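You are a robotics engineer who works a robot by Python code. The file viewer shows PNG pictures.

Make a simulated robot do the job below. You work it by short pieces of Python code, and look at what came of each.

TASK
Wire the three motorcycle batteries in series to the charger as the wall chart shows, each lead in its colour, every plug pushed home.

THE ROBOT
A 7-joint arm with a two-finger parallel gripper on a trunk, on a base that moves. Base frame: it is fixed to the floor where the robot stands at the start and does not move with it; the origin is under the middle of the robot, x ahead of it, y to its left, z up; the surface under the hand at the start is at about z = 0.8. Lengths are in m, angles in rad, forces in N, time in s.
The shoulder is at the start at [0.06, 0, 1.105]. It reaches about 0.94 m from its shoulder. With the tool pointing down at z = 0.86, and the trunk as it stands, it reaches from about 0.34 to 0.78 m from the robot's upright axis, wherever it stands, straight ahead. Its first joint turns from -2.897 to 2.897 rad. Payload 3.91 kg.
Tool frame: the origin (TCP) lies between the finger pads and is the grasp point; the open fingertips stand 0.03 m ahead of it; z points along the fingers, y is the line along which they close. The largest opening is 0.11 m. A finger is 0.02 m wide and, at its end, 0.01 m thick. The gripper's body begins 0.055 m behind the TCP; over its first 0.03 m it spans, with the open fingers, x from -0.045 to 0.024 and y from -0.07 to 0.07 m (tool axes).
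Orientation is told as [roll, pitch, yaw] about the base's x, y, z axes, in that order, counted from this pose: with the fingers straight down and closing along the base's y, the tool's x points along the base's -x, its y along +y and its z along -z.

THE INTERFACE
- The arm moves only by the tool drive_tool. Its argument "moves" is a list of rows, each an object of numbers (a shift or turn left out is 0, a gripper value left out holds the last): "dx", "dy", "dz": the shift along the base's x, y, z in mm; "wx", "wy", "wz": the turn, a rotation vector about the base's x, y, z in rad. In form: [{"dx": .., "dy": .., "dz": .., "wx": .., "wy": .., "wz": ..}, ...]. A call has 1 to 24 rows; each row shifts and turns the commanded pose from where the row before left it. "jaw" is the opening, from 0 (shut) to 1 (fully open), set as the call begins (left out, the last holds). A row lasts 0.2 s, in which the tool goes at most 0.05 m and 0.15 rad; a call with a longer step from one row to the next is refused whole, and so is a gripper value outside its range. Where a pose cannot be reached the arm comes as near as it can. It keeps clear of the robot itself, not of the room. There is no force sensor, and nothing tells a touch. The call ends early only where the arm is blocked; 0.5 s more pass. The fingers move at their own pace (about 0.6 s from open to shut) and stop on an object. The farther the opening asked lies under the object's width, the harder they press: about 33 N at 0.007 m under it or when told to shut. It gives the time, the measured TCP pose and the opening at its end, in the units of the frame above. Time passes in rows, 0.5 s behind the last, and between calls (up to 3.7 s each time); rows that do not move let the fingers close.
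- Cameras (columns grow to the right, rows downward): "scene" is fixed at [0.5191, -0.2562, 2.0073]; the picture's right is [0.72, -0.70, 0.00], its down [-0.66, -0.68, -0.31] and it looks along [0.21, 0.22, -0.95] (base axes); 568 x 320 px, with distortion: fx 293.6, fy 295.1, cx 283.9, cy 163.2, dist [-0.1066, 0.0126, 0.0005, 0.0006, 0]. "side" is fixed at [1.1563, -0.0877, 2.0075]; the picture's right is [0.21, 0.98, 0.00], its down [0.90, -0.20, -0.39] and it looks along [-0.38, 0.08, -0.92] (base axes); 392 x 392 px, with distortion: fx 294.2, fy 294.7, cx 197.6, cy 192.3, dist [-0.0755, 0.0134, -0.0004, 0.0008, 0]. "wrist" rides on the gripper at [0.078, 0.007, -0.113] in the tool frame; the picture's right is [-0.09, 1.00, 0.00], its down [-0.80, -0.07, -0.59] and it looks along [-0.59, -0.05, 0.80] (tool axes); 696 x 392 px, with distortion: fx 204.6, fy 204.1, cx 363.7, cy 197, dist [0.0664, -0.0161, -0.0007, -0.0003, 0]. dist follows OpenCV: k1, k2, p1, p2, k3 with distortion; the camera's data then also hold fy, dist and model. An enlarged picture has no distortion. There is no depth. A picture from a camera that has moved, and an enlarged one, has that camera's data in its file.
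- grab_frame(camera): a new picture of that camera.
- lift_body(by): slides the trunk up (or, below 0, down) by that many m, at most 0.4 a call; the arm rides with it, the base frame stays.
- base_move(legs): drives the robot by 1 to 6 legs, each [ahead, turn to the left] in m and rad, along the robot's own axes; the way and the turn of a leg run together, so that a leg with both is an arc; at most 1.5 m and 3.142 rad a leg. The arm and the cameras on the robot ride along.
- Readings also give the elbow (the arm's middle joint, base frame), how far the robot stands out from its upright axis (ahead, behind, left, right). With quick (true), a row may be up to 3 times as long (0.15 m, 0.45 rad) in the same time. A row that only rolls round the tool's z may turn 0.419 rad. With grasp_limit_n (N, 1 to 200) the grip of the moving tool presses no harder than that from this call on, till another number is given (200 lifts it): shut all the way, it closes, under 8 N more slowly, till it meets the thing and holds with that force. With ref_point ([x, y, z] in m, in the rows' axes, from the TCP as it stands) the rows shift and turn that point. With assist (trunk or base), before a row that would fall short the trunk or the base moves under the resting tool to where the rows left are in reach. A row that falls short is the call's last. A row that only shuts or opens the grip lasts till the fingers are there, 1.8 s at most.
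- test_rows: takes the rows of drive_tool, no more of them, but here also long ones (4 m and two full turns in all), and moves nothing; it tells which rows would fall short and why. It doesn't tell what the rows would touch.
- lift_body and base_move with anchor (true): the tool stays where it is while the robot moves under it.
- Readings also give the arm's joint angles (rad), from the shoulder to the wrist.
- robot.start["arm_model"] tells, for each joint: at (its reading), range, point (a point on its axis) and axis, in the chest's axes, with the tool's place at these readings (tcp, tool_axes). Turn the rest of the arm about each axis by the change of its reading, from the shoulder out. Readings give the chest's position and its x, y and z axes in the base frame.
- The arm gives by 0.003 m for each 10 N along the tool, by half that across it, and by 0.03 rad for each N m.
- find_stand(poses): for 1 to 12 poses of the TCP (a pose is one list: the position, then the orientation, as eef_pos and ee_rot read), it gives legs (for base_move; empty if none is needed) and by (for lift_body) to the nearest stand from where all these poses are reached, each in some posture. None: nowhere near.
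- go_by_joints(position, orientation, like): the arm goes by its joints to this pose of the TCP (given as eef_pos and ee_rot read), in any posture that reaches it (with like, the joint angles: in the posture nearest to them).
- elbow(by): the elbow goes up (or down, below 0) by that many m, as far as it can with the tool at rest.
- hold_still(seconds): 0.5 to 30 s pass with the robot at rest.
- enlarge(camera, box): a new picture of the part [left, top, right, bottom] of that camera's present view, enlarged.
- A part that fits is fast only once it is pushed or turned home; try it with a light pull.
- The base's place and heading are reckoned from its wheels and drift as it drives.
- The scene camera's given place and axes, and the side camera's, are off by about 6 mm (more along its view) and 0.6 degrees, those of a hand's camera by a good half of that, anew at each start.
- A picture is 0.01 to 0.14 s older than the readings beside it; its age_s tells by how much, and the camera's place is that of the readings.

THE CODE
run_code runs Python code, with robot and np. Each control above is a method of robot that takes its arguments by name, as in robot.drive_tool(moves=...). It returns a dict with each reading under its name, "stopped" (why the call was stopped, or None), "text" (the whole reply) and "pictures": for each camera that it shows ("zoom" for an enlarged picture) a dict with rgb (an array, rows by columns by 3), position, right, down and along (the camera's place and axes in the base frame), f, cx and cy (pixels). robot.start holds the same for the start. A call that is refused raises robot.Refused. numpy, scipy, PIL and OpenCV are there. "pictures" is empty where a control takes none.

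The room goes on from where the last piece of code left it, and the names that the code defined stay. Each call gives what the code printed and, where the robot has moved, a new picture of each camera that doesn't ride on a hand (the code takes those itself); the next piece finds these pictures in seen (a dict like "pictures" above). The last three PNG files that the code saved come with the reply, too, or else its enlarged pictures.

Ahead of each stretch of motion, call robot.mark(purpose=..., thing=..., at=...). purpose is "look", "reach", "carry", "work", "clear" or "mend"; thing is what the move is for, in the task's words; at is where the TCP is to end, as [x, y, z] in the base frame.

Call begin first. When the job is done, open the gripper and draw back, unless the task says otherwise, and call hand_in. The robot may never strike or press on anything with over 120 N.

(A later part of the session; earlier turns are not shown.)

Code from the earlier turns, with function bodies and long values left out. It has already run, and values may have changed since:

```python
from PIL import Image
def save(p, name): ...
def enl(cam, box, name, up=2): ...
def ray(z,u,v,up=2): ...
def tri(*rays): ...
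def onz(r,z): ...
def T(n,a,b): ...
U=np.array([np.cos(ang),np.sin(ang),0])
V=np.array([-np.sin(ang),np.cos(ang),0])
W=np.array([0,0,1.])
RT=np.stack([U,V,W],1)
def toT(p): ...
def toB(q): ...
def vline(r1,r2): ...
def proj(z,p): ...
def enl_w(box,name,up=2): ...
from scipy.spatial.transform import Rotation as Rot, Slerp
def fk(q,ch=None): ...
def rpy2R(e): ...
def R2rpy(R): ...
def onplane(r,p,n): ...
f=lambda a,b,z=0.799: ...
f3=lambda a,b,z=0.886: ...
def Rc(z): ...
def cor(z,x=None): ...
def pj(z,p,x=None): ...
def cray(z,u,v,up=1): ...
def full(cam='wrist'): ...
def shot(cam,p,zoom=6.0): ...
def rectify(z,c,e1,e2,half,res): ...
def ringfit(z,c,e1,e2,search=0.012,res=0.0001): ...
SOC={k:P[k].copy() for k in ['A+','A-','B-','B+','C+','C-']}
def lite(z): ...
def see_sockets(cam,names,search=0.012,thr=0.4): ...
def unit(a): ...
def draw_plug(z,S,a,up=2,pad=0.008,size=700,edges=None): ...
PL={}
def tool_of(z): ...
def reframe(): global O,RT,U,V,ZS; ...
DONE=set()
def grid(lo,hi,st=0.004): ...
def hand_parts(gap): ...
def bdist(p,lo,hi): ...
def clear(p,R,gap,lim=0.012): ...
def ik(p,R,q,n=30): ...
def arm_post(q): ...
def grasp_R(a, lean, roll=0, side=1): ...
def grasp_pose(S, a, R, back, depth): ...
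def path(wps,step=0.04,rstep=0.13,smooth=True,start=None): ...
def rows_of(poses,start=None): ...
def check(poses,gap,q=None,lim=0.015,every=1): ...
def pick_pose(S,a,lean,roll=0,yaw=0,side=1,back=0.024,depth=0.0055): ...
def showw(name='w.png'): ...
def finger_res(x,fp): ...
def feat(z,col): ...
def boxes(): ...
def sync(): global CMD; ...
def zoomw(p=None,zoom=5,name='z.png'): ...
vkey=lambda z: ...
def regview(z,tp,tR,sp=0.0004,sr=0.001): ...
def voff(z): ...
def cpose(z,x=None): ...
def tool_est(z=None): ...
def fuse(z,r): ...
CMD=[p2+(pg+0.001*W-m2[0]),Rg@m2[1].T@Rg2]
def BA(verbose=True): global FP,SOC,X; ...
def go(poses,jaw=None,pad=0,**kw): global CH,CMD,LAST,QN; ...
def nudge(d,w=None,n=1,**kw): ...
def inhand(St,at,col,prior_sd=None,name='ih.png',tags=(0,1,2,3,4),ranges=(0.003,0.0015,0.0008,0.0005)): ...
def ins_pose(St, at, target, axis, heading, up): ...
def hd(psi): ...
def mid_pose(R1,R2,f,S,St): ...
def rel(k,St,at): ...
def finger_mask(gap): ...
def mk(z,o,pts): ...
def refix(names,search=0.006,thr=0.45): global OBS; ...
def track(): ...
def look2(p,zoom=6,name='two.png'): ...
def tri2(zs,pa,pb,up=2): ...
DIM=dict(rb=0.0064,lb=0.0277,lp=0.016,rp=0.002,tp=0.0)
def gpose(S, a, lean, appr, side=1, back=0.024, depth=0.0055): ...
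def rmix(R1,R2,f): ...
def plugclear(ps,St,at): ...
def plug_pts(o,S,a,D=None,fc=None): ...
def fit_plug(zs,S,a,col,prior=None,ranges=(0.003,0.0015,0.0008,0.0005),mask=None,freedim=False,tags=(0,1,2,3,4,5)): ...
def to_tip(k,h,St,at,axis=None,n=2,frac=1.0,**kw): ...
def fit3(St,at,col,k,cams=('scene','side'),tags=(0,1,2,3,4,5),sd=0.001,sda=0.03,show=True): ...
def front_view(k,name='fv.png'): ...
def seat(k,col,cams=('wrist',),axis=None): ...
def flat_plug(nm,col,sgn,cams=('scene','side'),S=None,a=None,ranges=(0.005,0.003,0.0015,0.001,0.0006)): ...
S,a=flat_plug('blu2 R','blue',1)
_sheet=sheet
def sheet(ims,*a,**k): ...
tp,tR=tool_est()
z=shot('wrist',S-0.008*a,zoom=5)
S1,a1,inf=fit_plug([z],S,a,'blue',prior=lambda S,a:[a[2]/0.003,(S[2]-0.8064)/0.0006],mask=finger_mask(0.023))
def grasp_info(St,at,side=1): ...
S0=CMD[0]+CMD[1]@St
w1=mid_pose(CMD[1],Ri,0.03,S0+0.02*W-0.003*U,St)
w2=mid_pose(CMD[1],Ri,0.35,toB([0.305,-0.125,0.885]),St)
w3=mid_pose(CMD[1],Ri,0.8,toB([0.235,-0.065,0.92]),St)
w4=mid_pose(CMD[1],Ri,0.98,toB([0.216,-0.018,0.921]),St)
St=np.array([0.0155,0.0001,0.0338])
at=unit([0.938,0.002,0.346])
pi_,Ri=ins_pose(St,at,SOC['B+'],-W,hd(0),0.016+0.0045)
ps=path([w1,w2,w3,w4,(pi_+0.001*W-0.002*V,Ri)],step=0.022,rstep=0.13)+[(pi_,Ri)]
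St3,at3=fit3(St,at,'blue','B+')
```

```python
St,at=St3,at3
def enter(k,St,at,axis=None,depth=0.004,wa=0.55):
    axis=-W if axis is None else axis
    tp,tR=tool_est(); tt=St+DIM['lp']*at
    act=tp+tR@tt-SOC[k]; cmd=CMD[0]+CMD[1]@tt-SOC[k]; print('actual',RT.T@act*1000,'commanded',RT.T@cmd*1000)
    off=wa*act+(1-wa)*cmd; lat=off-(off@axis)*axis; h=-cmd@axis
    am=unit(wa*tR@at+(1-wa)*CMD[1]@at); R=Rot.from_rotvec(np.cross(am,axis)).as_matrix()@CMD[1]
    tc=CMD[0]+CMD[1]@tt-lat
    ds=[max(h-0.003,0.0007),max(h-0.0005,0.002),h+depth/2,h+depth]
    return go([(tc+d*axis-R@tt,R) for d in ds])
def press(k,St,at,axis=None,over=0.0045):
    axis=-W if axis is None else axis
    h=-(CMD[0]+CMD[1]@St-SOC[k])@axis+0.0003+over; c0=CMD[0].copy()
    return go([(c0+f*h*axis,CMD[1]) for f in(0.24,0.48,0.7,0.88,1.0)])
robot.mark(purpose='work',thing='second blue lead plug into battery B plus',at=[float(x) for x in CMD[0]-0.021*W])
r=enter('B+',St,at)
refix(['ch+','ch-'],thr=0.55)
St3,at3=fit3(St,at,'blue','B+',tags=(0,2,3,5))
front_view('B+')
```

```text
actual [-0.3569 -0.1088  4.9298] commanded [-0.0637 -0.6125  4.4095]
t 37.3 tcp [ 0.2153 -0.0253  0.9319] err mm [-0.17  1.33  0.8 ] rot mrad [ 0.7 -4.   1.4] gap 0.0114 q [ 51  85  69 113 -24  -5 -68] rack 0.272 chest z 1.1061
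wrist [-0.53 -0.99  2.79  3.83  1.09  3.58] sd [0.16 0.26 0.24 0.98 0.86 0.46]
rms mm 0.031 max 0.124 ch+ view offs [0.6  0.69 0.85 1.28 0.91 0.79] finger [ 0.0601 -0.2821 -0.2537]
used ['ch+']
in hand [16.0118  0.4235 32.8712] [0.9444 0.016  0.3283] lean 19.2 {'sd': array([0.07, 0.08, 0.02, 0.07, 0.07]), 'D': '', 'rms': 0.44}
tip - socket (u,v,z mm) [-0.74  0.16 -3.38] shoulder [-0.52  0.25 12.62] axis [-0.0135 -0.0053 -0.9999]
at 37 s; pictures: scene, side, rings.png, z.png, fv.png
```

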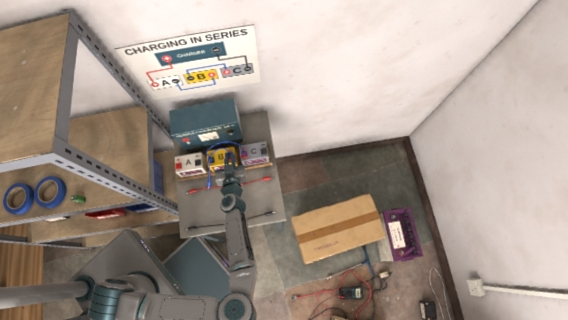

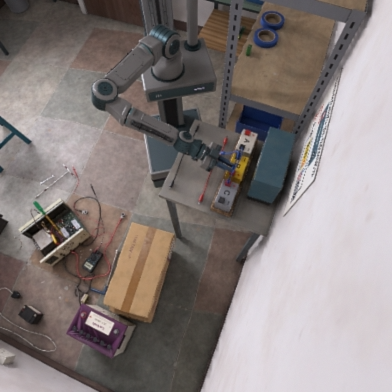

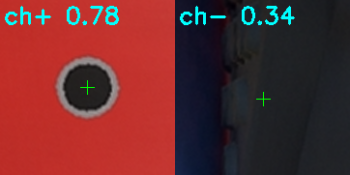

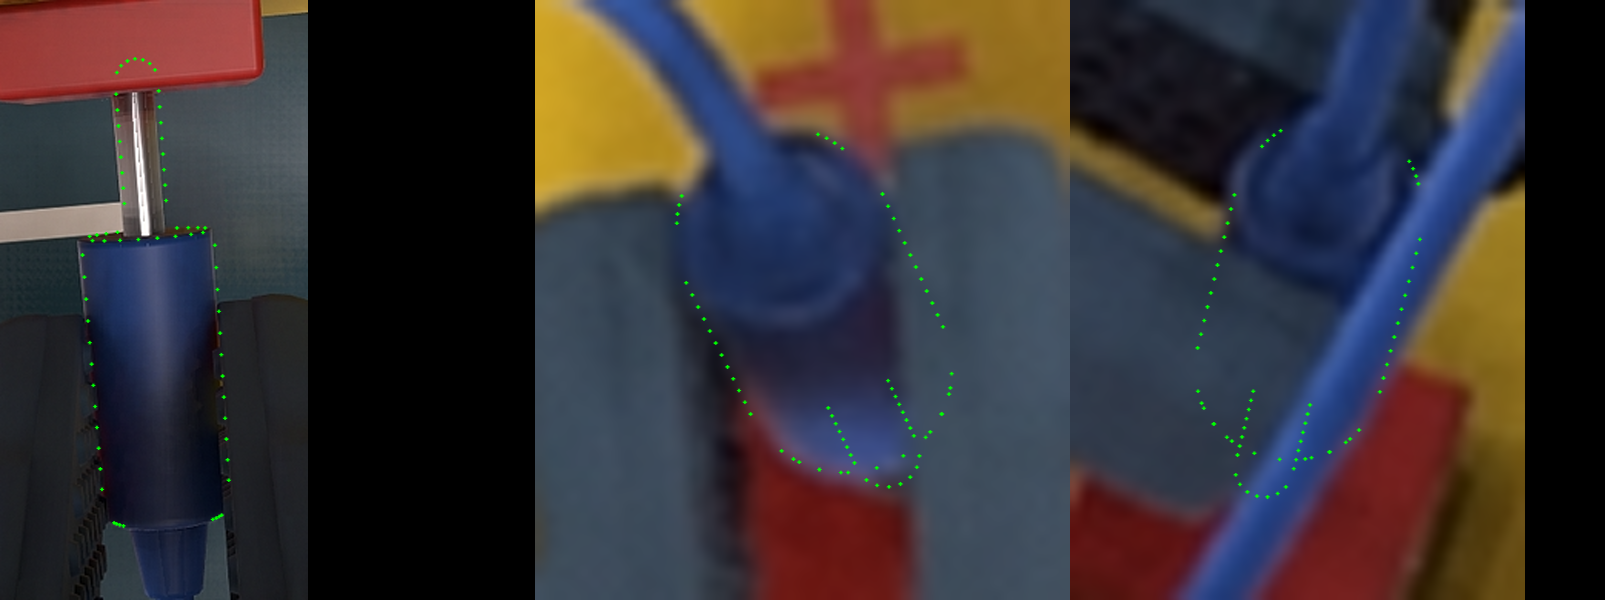

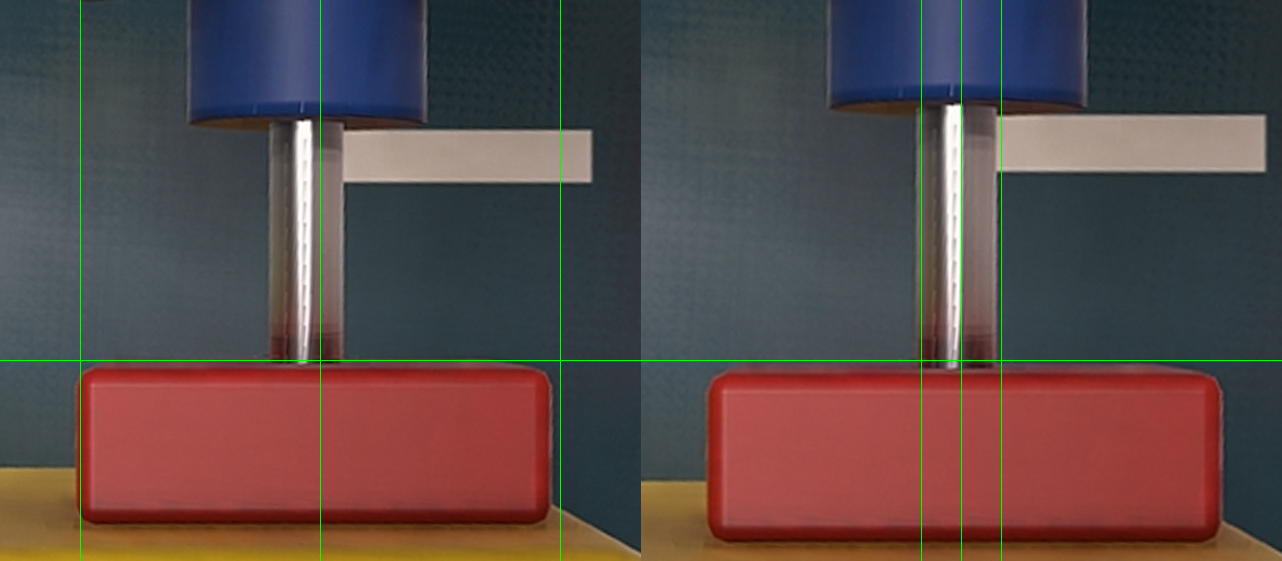

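```python
r=press('B+',St,at)
refix(['ch+'],thr=0.55); rel('B+',St,at); front_view('B+','fv1.png')
def pull(axis=None,extra=0.0012):
    axis=-W if axis is None else axis
    tp,tR=tool_est(); d=(CMD[0]-tp)@axis; print('give mm',round(d*1000,2))
    return nudge(-(d+extra)*axis,n=2)
tp,tR=tool_est()
if abs((tp+tR@St-SOC['B+'])[2])<0.0006:
    r=pull(); refix(['ch+'],thr=0.55); rel('B+',St,at); front_view('B+','fv2.png'); track()
    a_,b_=[np.array(Image.open(f))[:,641:] for f in('fv1.png','fv2.png')]; sheet([a_,b_],'fv.png',2)
    zs=look2(toB([0.16,-0.045,0.9]),zoom=5)
```

```text
t 38.7 tcp [ 0.2153 -0.0258  0.9183] err mm [-0.21  0.82  4.  ] rot mrad [10.8 -7.7  2. ] gap 0.0114 q [ 52  87  69 112 -25  -5 -69] rack 0.272 chest z 1.1071
wrist [-0.53 -0.99  2.78  3.81  1.12  3.6 ] sd [0.16 0.26 0.24 0.98 0.85 0.46]
rms mm 0.031 max 0.124 ch+ view offs [0.6  0.7  0.84 1.28 0.91 0.78] finger [ 0.0604 -0.2823 -0.2617]
used ['ch+']
tip - socket (u,v,z mm) [ -0.03   0.84 -16.33] shoulder [-0.16  0.67 -0.33] axis [ 0.0084  0.011  -0.9999]
give mm 4.17
t 39.3 tcp [ 0.215  -0.0255  0.9184] err mm [-0.48  1.14 -1.3 ] rot mrad [ 0.2 -4.   2.7] gap 0.0114 q [ 51  86  69 112 -25  -5 -68] rack 0.271 chest z 1.1061
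wrist [-0.53 -1.    2.79  3.82  1.09  3.62] sd [0.16 0.26 0.24 0.98 0.85 0.46]
rms mm 0.031 max 0.125 ch+ view offs [0.59 0.71 0.85 1.28 0.91 0.77] finger [ 0.0585 -0.2826 -0.2556]
used ['ch+']
tip - socket (u,v,z mm) [ -0.13   0.83 -16.34] shoulder [-0.2   0.82 -0.34] axis [ 0.0045  0.0005 -1.    ]
31.0 est-cmd [-1.15 -1.08  0.94] [ 0.3  1.8 -0.8]  cam/eef/fk - est [array([-0.5,  0.4, -1.1]), array([ 0.3, -0.4, -0.1]), array([ 0.1, -0. ,  0.9])]
31.8 est-cmd [-1.25 -1.02  0.38] [ 0.2  2.6 -0.8]  cam/eef/fk - est [array([-0.2,  0.6, -0.8]), array([ 0.6, -0.3,  0.2]), array([-0.3, -0.2,  0.4])]
36.1 est-cmd [-0.05  0.53  0.49] [0.1 1.5 5.6]  cam/eef/fk - est [array([ 0.7,  0.1, -0.4]), array([-0.8,  1.4,  0.4]), array([1.5, 0.8, 0.7])]
37.3 est-cmd [-0.44  1.22  0.69] [ 0.6 -4.1  1.9]  cam/eef/fk - est [array([ 1.4, -1.1, -0.4]), array([-1. ,  0.7,  0.2]), array([0.4, 0.6, 0.4])]
38.7 est-cmd [-0.42  0.69  4.14] [11.  -7.7  2.4]  cam/eef/fk - est [array([ 0.1,  0.1, -0.5]), array([-0. ,  0.7, -1.1]), array([ 0.5, -0.3,  0.9])]
39.3 est-cmd [-0.34  1.12 -0.96] [ 0.6 -3.7  2.6]  cam/eef/fk - est [array([ 0. , -1.2, -0.9]), array([ 0. ,  0.6, -1.2]), array([-0.4,  0.5,  0.7])]
at 39 s; pictures: scene, side, fv.png, a.png, b.png
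```

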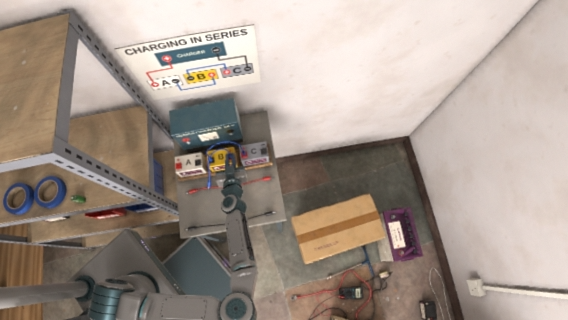

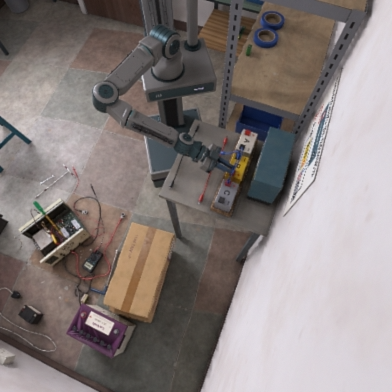

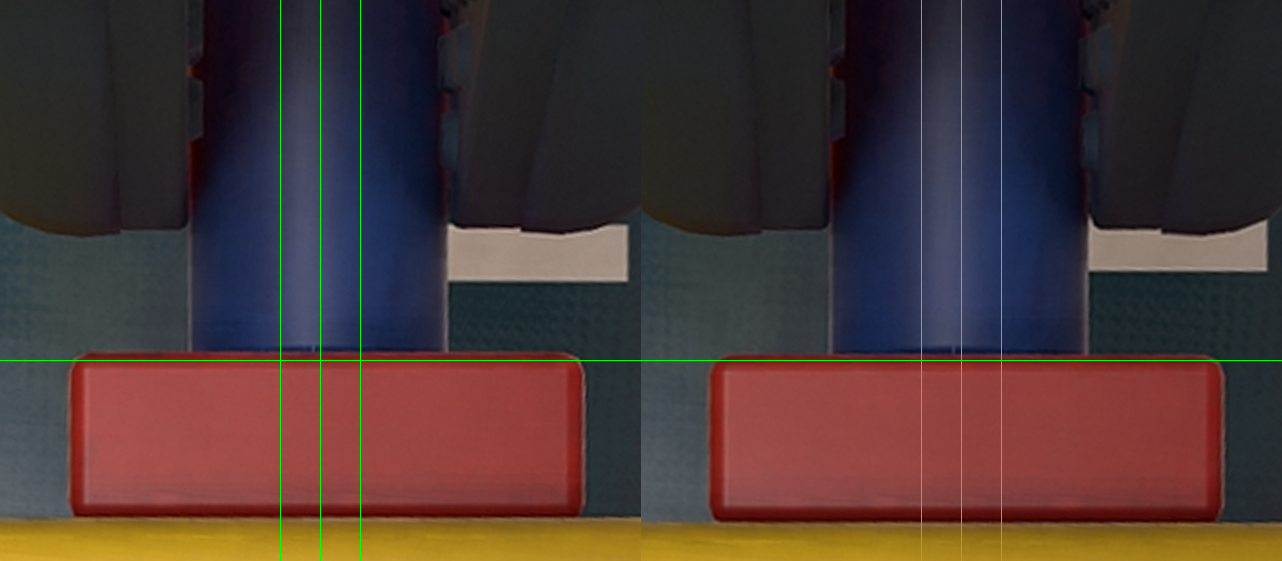

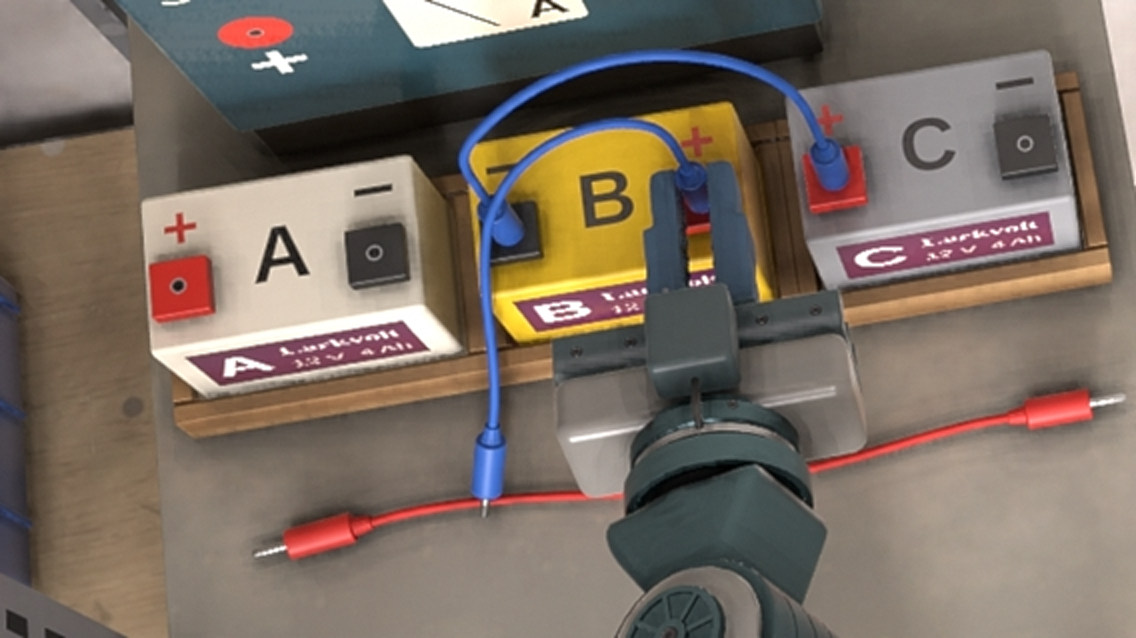

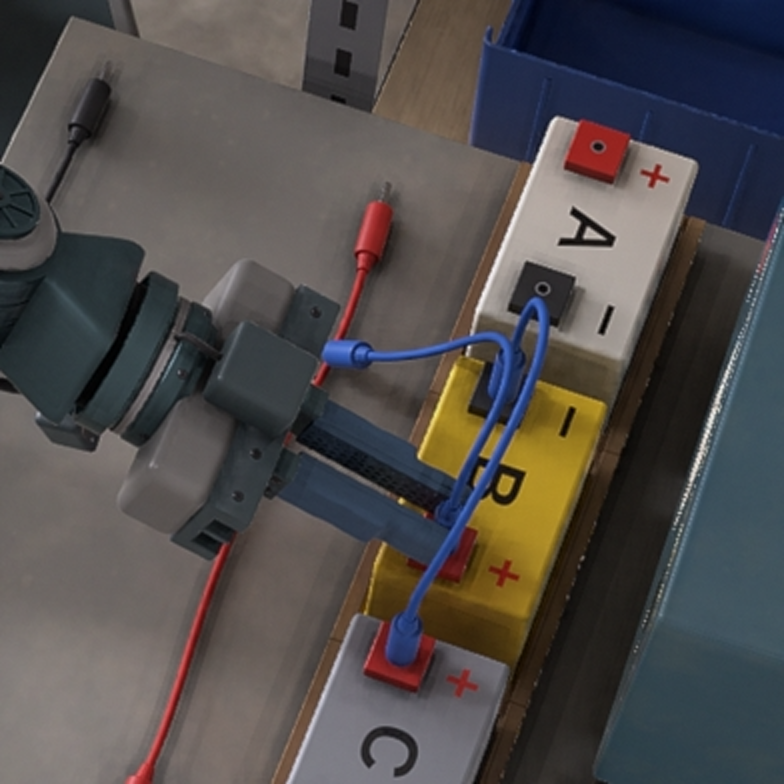

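```python
robot.mark(purpose='clear',thing='second blue lead plug in battery B plus',at=[float(x) for x in CMD[0]-0.03*V])
r=go([(CMD[0]-0.001*W,CMD[1])],jaw=0.21); DONE.add('B+')
tip,e1=tri2(zs,(485,517),(310,352)); rear,e2=tri2(zs,(492,427),(372,356)); print(toT(tip),e1,toT(rear),e2,np.linalg.norm(tip-rear))
tip=onz(cray(zs[0],485,517,up=2),0.800); a=unit(tip-rear); S=tip-0.016*a; print(toT(tip),np.linalg.norm(tip-rear))
zz=[shot('scene',S),shot('side',S)]
S,a,inf=fit_plug(zz,S,a,'blue',prior=lambda S_,a_:[((S_+0.014*a_)[2]-0.802)/0.0003]); print(toT(S),RT.T@a,inf,'tip',toT(S+0.016*a))
sheet([draw_plug(z,S,a,size=600,pad=0.012) for z in zz],'z.png',3); PL['blu2 L']=(S,a)
showw()
```

```text
t 39.9 tcp [ 0.2154 -0.0253  0.9195] err mm [-0.12  1.32  0.84] rot mrad [-1.9 -4.   3. ] gap 0.0235 q [ 51  86  69 112 -25  -5 -68] rack 0.271 chest z 1.1063
[ 0.0959 -0.0958  0.805 ] [0.0014, 0.0014] [ 0.1083 -0.0652  0.8381] [0.0005, 0.0005] 0.04677291140722441
[ 0.0937 -0.0934  0.8   ] 0.04963844211815993
[ 0.0978 -0.0854  0.8127] [-0.3311 -0.5203 -0.7872] {'sd': array([0.11, 0.14, 0.19, 0.19, 0.11]), 'D': '', 'rms': 0.49} tip [ 0.0925 -0.0937  0.8001]
at 40 s; pictures: scene, side, z.png, w.png
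```

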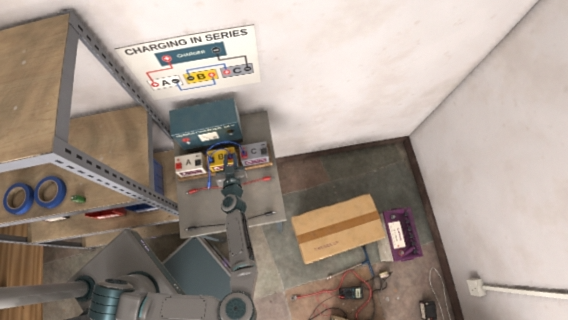

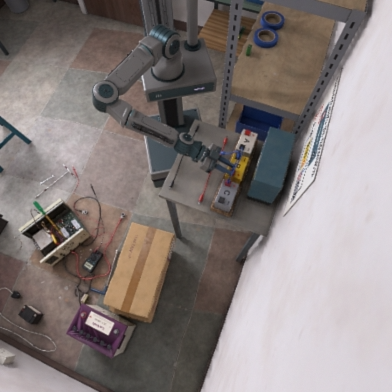

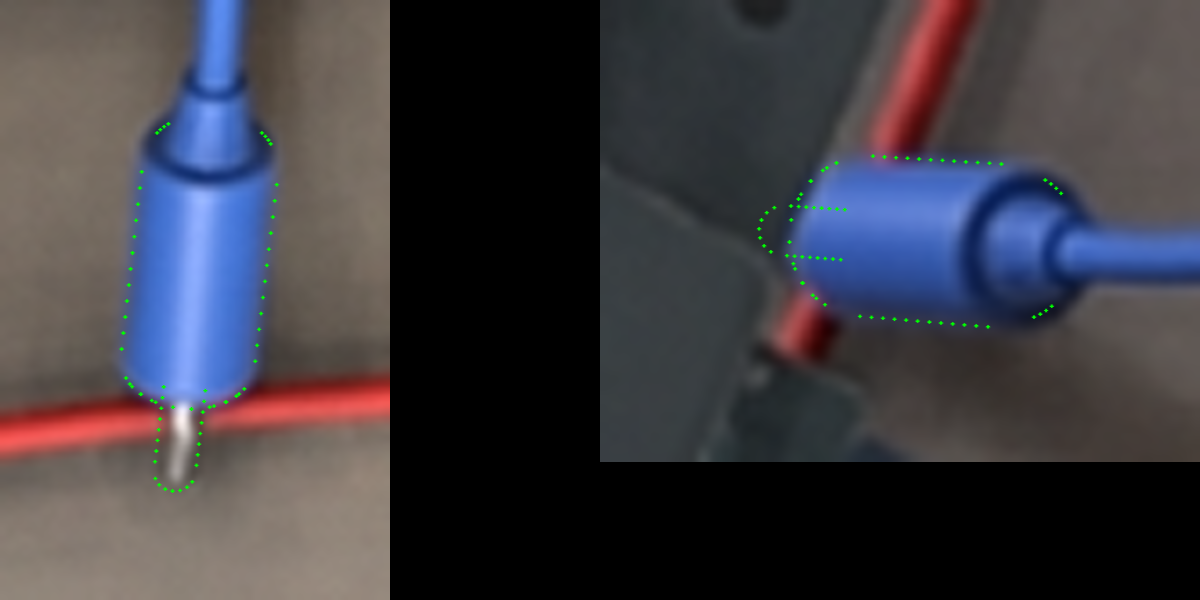

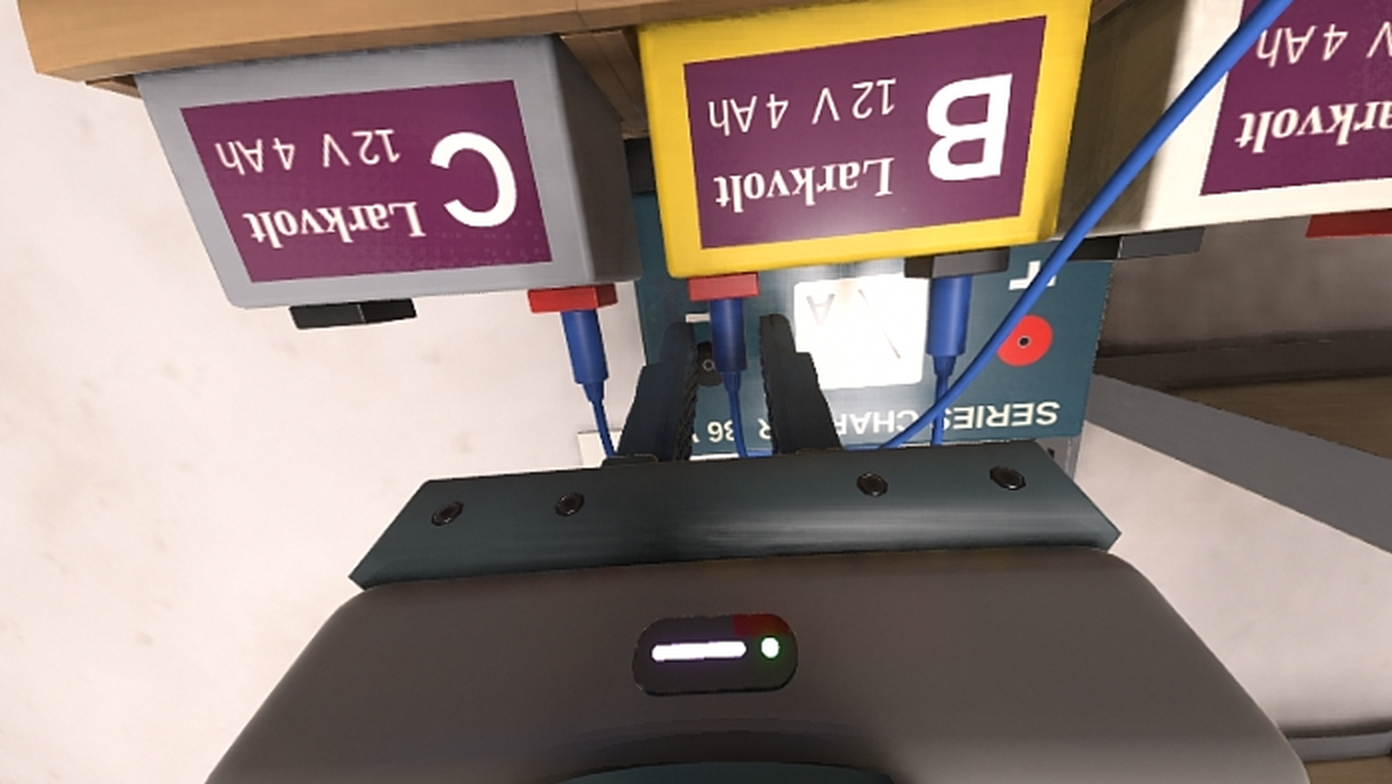

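```python
def cable3d(zs,A,B,n=40,up=2):
    def rs(Pp,n):
        Pp=np.array(Pp,float); s=np.r_[0,np.cumsum(np.linalg.norm(np.diff(Pp,axis=0),axis=1))]; t=np.linspace(0,s[-1],n); return np.stack([np.interp(t,s,Pp[:,i]) for i in(0,1)],1)
    ra=[cray(zs[0],*p,up=up) for p in rs(A,n)]; rb=[cray(zs[1],*p,up=up) for p in rs(B,n)]
    C=np.array([[abs((a_[0]-b_[0])@unit(np.cross(a_[1],b_[1]))) for b_ in rb] for a_ in ra]); D=np.full((n+1,n+1),1e9); D[0,0]=0
    for i in range(n):
        for j in range(n): D[i+1,j+1]=C[i,j]+min(D[i,j],D[i,j+1]+0.0003,D[i+1,j]+0.0003)
    i=j=n; out=[]
    while i>0 and j>0:
        out.append(tri(ra[i-1],rb[j-1])[0]); k=np.argmin([D[i-1,j-1],D[i-1,j]+0.0003,D[i,j-1]+0.0003]); i,j=[(i-1,j-1),(i-1,j),(i,j-1)][k]
    return np.array(out[::-1])
CB=cable3d(zs,[(492,427),(493,370),(485,290),(488,225),(510,175),(560,137),(610,123),(655,128),(680,155),(690,172)],[(372,356),(410,354),(455,343),(490,337),(510,350),(510,385),(490,430),(465,470),(452,500)])
print(np.round([toT(p) for p in CB[::4]],3))
def cabclear(ps,CB,gap):
    from scipy.spatial import cKDTree
    t=cKDTree(CB); out=[]
    for p,R in ps:
        d={n:t.query(p+G@R.T)[0].min() for n,G in hand_parts(gap).items()}; n=min(d,key=d.get); out.append(f'{n[:3]}{d[n]*1000:.0f}')
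    print('cable',out)
d0=unit(V-(V@a)*a)
for az in(-20,-10,0,10):
    ap=Rot.from_rotvec(-a*np.radians(az)).apply(d0); p,R=gpose(S,a,20,ap,back=0.0245,depth=0.008); print(az,RT.T@R[:,2],RT.T@R[:,1],{k:float(v) for k,v in clear(p,R,0.024,0.03).items()})
ap=Rot.from_rotvec(-a*np.radians(-5)).apply(d0); pg,Rg=gpose(S,a,20,ap,back=0.0245,depth=0.008)
w1=(CMD[0]-0.035*V+0.008*W,CMD[1]); w2=(toB([0.17,-0.105,0.918]),rmix(CMD[1],Rg,0.55)); w3=(pg-0.055*Rg[:,2],rmix(CMD[1],Rg,0.95))
ps=path([w1,w2,w3,(pg-0.025*Rg[:,2],Rg)],step=0.025); check(ps,0.023,lim=0.02); cabclear(ps+[(pg,Rg)],CB,0.023)
print(robot.test_rows(moves=rows_of(ps))['text'])
```

```text
[[ 0.108 -0.065  0.838]
 [ 0.116 -0.052  0.861]
 [ 0.121 -0.038  0.882]
 [ 0.126 -0.025  0.904]
 [ 0.133 -0.012  0.926]
 [ 0.145 -0.001  0.943]
 [ 0.163  0.003  0.962]
 [ 0.182  0.006  0.969]
 [ 0.196  0.006  0.97 ]
 [ 0.209  0.004  0.967]
 [ 0.214  0.     0.949]]
-20 [ 0.0049  0.5761 -0.8174] [-0.9352  0.2921  0.2002] {'fingers/table': 12.1, 'fingers/tray': 27.1}
-10 [-0.1495  0.6123 -0.7764] [-0.9428  0.1483  0.2985] {'fingers/table': 10.0}
0 [-0.3028  0.6245 -0.7199] [-0.9218 -0.      0.3877] {'fingers/table': 8.1, 'fingers/tray': 29.4}
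10 [-0.4503  0.6123 -0.6498] [-0.8728 -0.1483  0.4651] {'fingers/table': 6.5, 'fingers/tray': 26.2}
0 [ 0.215 -0.038  0.922] [ 53  86  69 114 -25  -4 -68] rack 0.272 {'fingers/B': np.float64(19.2), 'fingers/B+': np.float64(9.8), 'fingers/plugB+': np.float64(4.7)}
1 [ 0.215 -0.06   0.927] [ 57  86  69 116 -26  -3 -69] rack 0.273 {}
2 [ 0.209 -0.077  0.926] [ 57  80  67 118 -22  -1 -65] rack 0.271 {}
3 [ 0.192 -0.091  0.923] [ 56  73  65 120 -18   0 -62] rack 0.26 {}
4 [ 0.174 -0.103  0.919] [ 54  68  62 123 -14   2 -58] rack 0.248 {}
5 [ 0.156 -0.113  0.912] [ 53  64  60 125 -12   4 -55] rack 0.236 {}
6 [ 0.138 -0.121  0.902] [ 50  61  57 126 -10   5 -53] rack 0.223 {}
7 [ 0.122 -0.126  0.887] [ 47  59  54 126  -8   6 -51] rack 0.212 {}
8 [ 0.116 -0.115  0.87 ] [ 43  60  51 125  -7   5 -49] rack 0.205 {}
9 [ 0.115 -0.108  0.863] [ 41  61  50 124  -7   5 -49] rack 0.203 {}
cable ['fin15', 'fin30', 'fin45', 'fin58', 'fin53', 'fin52', 'fin51', 'fin46', 'fin30', 'fin22', 'fin13']
every row is in reach
at 40 s; pictures: scene, side
```

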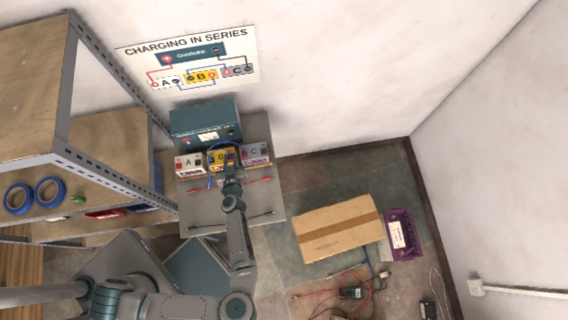

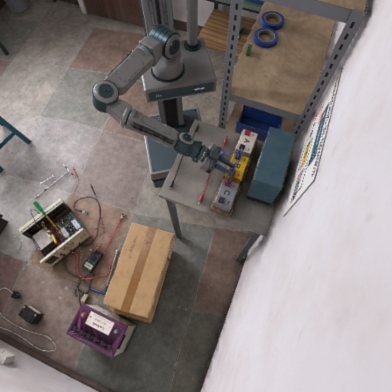

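```python
robot.mark(purpose='reach',thing='free plug of the second blue lead',at=[float(x) for x in pg])
r=go(ps); showw()
zz=[shot('wrist',S-0.008*a,zoom=5),shot('side',S),shot('scene',S)]
S1,a1,inf=fit_plug(zz[:1],S,a,'blue',prior=lambda S_,a_:np.r_[(S_-S)/0.0008,(a_-a)/0.015]); print(toT(S1),RT.T@a1,inf,RT.T@(S1-S)*1000)
sheet([draw_plug(z,S1,a1,size=600) for z in zz],'z.png',3)
```

```text
t 42.5 tcp [ 0.1143 -0.107   0.8643] err mm [-0.5   0.79  0.75] rot mrad [2.6 2.5 1.4] gap 0.0235 q [ 41  61  50 124  -8   5 -48] rack 0.202 chest z 1.1063
[ 0.0987 -0.0846  0.8129] [-0.3176 -0.509  -0.8   ] {'sd': array([0.14, 0.23, 0.13, 0.18, 0.06]), 'D': '', 'rms': 0.66} [0.8331 0.8434 0.2074]
at 42 s; pictures: scene, side, w.png, z.png
```

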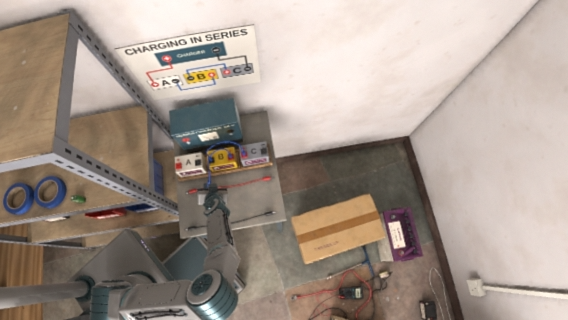

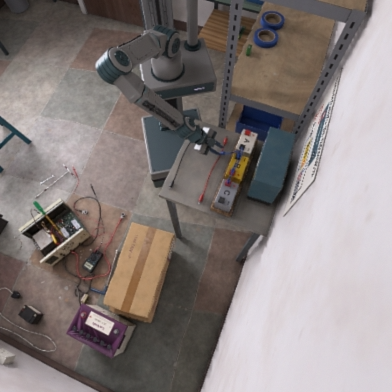

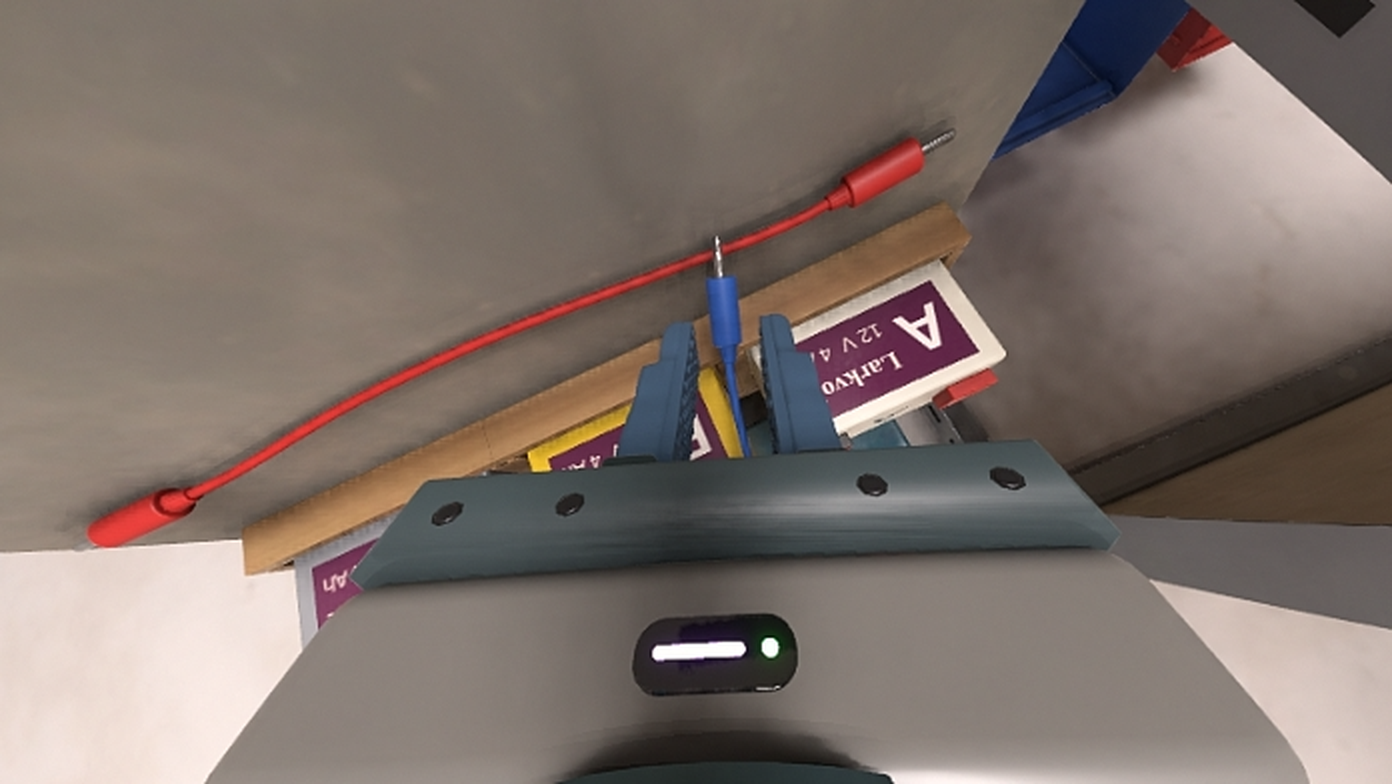

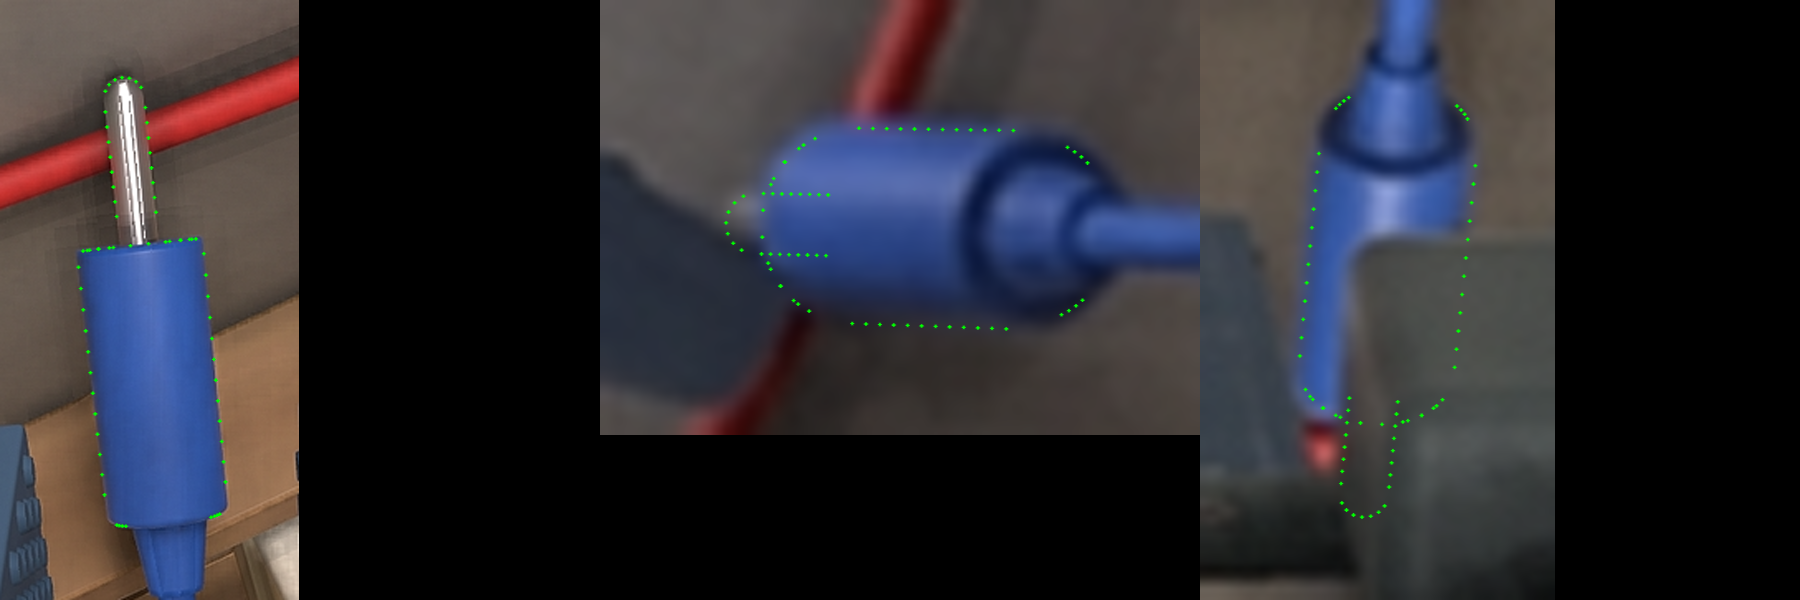

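```python
r=go(path([(pg-0.003*Rg[:,2],Rg)],step=0.012)+[(pg,Rg)])
r=go([],jaw=0,pad=2)
tp,tR=tool_est(); St,at=tR.T@(S-tp),tR.T@a; print(St*1000,at); St[1]=0; at[1]=0; at=unit(at)
St,at=inhand(St,at,'blue',prior_sd=(0.0005,0.01),tags=(0,1,2,3,4,5)); grasp_info(St,at)
pi_,Ri=ins_pose(St,at,SOC['A-'],-W,hd(0),0.016+0.0045)
S0=CMD[0]+CMD[1]@St
w1=mid_pose(CMD[1],Ri,0.1,S0+0.022*W-0.002*V,St)
w2=mid_pose(CMD[1],Ri,0.65,toB([0.084,-0.066,0.897]),St)
w3=mid_pose(CMD[1],Ri,0.95,toB([0.080,-0.026,0.921]),St)
ps=path([w1,w2,w3,(pi_+0.001*W-0.002*V,Ri)],step=0.02,rstep=0.12)+[(pi_,Ri)]; check(ps,0.012,lim=0.02); plugclear(ps,St,at)
print(robot.test_rows(moves=rows_of(ps))['text'])
```

```text
t 43.3 tcp [ 0.109  -0.0909  0.8452] err mm [-0.08  1.35  0.45] rot mrad [3.3 2.1 1.9] gap 0.0235 q [ 37  63  49 122  -9   3 -48] rack 0.196 chest z 1.1063
t 44.1 tcp [ 0.1091 -0.091   0.8451] err mm [-0.03  1.25  0.38] rot mrad [3.2 2.1 1.2] gap 0.0116 q [ 37  63  49 122  -9   3 -48] rack 0.197 chest z 1.1063
[17.0132 -0.3481 30.323 ] [ 0.9405 -0.0008  0.3397]
in hand [15.7793 -0.0332 31.0321] [ 0.938  -0.0113  0.3465] lean 20.3 {'sd': array([0.11, 0.17, 0.09, 0.1 , 0.07]), 'D': '', 'rms': 0.79}
back 24.5 depth 8.0 y 0.1
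0 [ 0.109 -0.095  0.855] [ 39  63  50 124  -9   2 -48] rack 0.194 {}
1 [ 0.107 -0.096  0.874] [ 42  62  53 127 -10  -2 -50] rack 0.189 {}
2 [ 0.101 -0.094  0.893] [ 45  63  56 130 -12  -7 -51] rack 0.179 {}
3 [ 0.094 -0.09   0.911] [ 48  64  59 133 -14 -12 -53] rack 0.167 {}
4 [ 0.088 -0.084  0.927] [ 49  66  61 136 -17 -18 -55] rack 0.156 {}
5 [ 0.083 -0.07   0.94 ] [ 48  67  62 136 -19 -23 -56] rack 0.146 {}
6 [ 0.081 -0.053  0.947] [ 47  70  62 136 -21 -27 -58] rack 0.139 {}
7 [ 0.08  -0.033  0.944] [ 44  72  62 134 -22 -30 -59] rack 0.137 {}
8 [ 0.08  -0.026  0.94 ] [ 42  73  61 133 -22 -30 -59] rack 0.136 {}
9 [ 0.08  -0.024  0.939] [ 42  73  61 132 -22 -31 -59] rack 0.136 {}
plug clearance [10.0, 28.7, 38.6, 39.1, 35.5, 28.3, 21.3, 9.2, 5.5, 4.5]
every row is in reach
at 44 s; pictures: scene, side, ih.png
```

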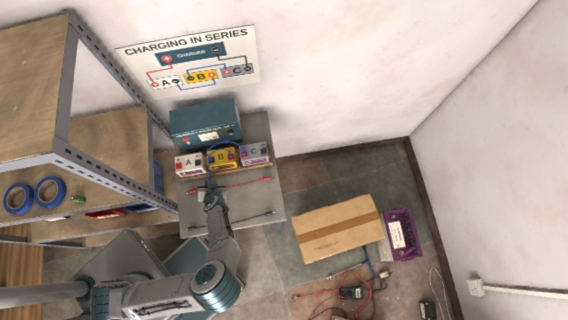

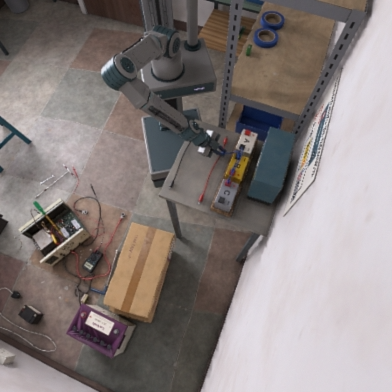

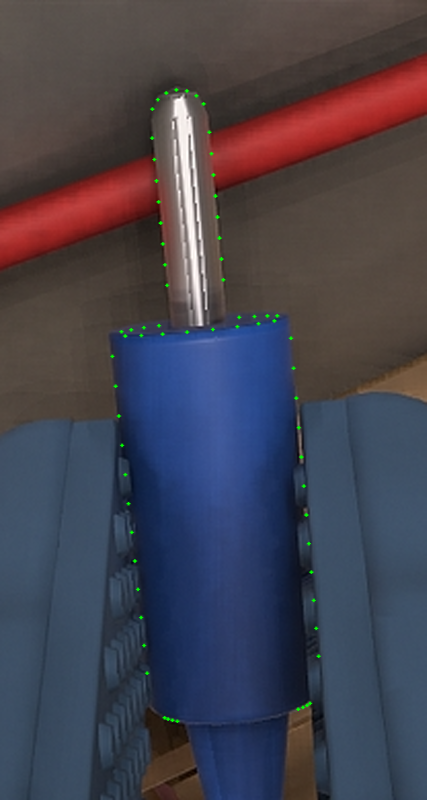

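```python
robot.mark(purpose='carry',thing='second blue lead plug to battery A minus',at=[float(x) for x in pi_-0.021*W])
r=go(ps); showw()
refix(list(SOC),thr=0.5)
St3,at3=fit3(St,at,'blue','A-')
front_view('A-')
```

```text
t 46.4 tcp [ 0.08   -0.0221  0.9404] err mm [-0.29  1.49  1.19] rot mrad [0.9 0.7 2.8] gap 0.0116 q [ 42  73  62 132 -21 -30 -60] rack 0.136 chest z 1.1066
wrist [-0.48 -0.93  2.77  3.9   0.84  3.58] sd [0.16 0.26 0.24 0.98 0.83 0.45]
rms mm 0.03 max 0.125 A- view offs [0.62 0.7  0.82 1.3  0.93 0.82] finger [ 0.0503 -0.2893 -0.3304]
used ['A+', 'A-', 'ch+', 'ch-']
in hand [14.8551  0.0309 32.5449] [ 0.9222 -0.0133  0.3864] lean 22.7 {'sd': array([0.08, 0.11, 0.02, 0.06, 0.09]), 'D': '', 'rms': 0.59}
tip - socket (u,v,z mm) [-1.17  3.25  6.04] shoulder [-1.2   2.55 22.02] axis [ 0.0016  0.0438 -0.999 ]
at 46 s; pictures: scene, side, rings.png, z.png, fv.png
```

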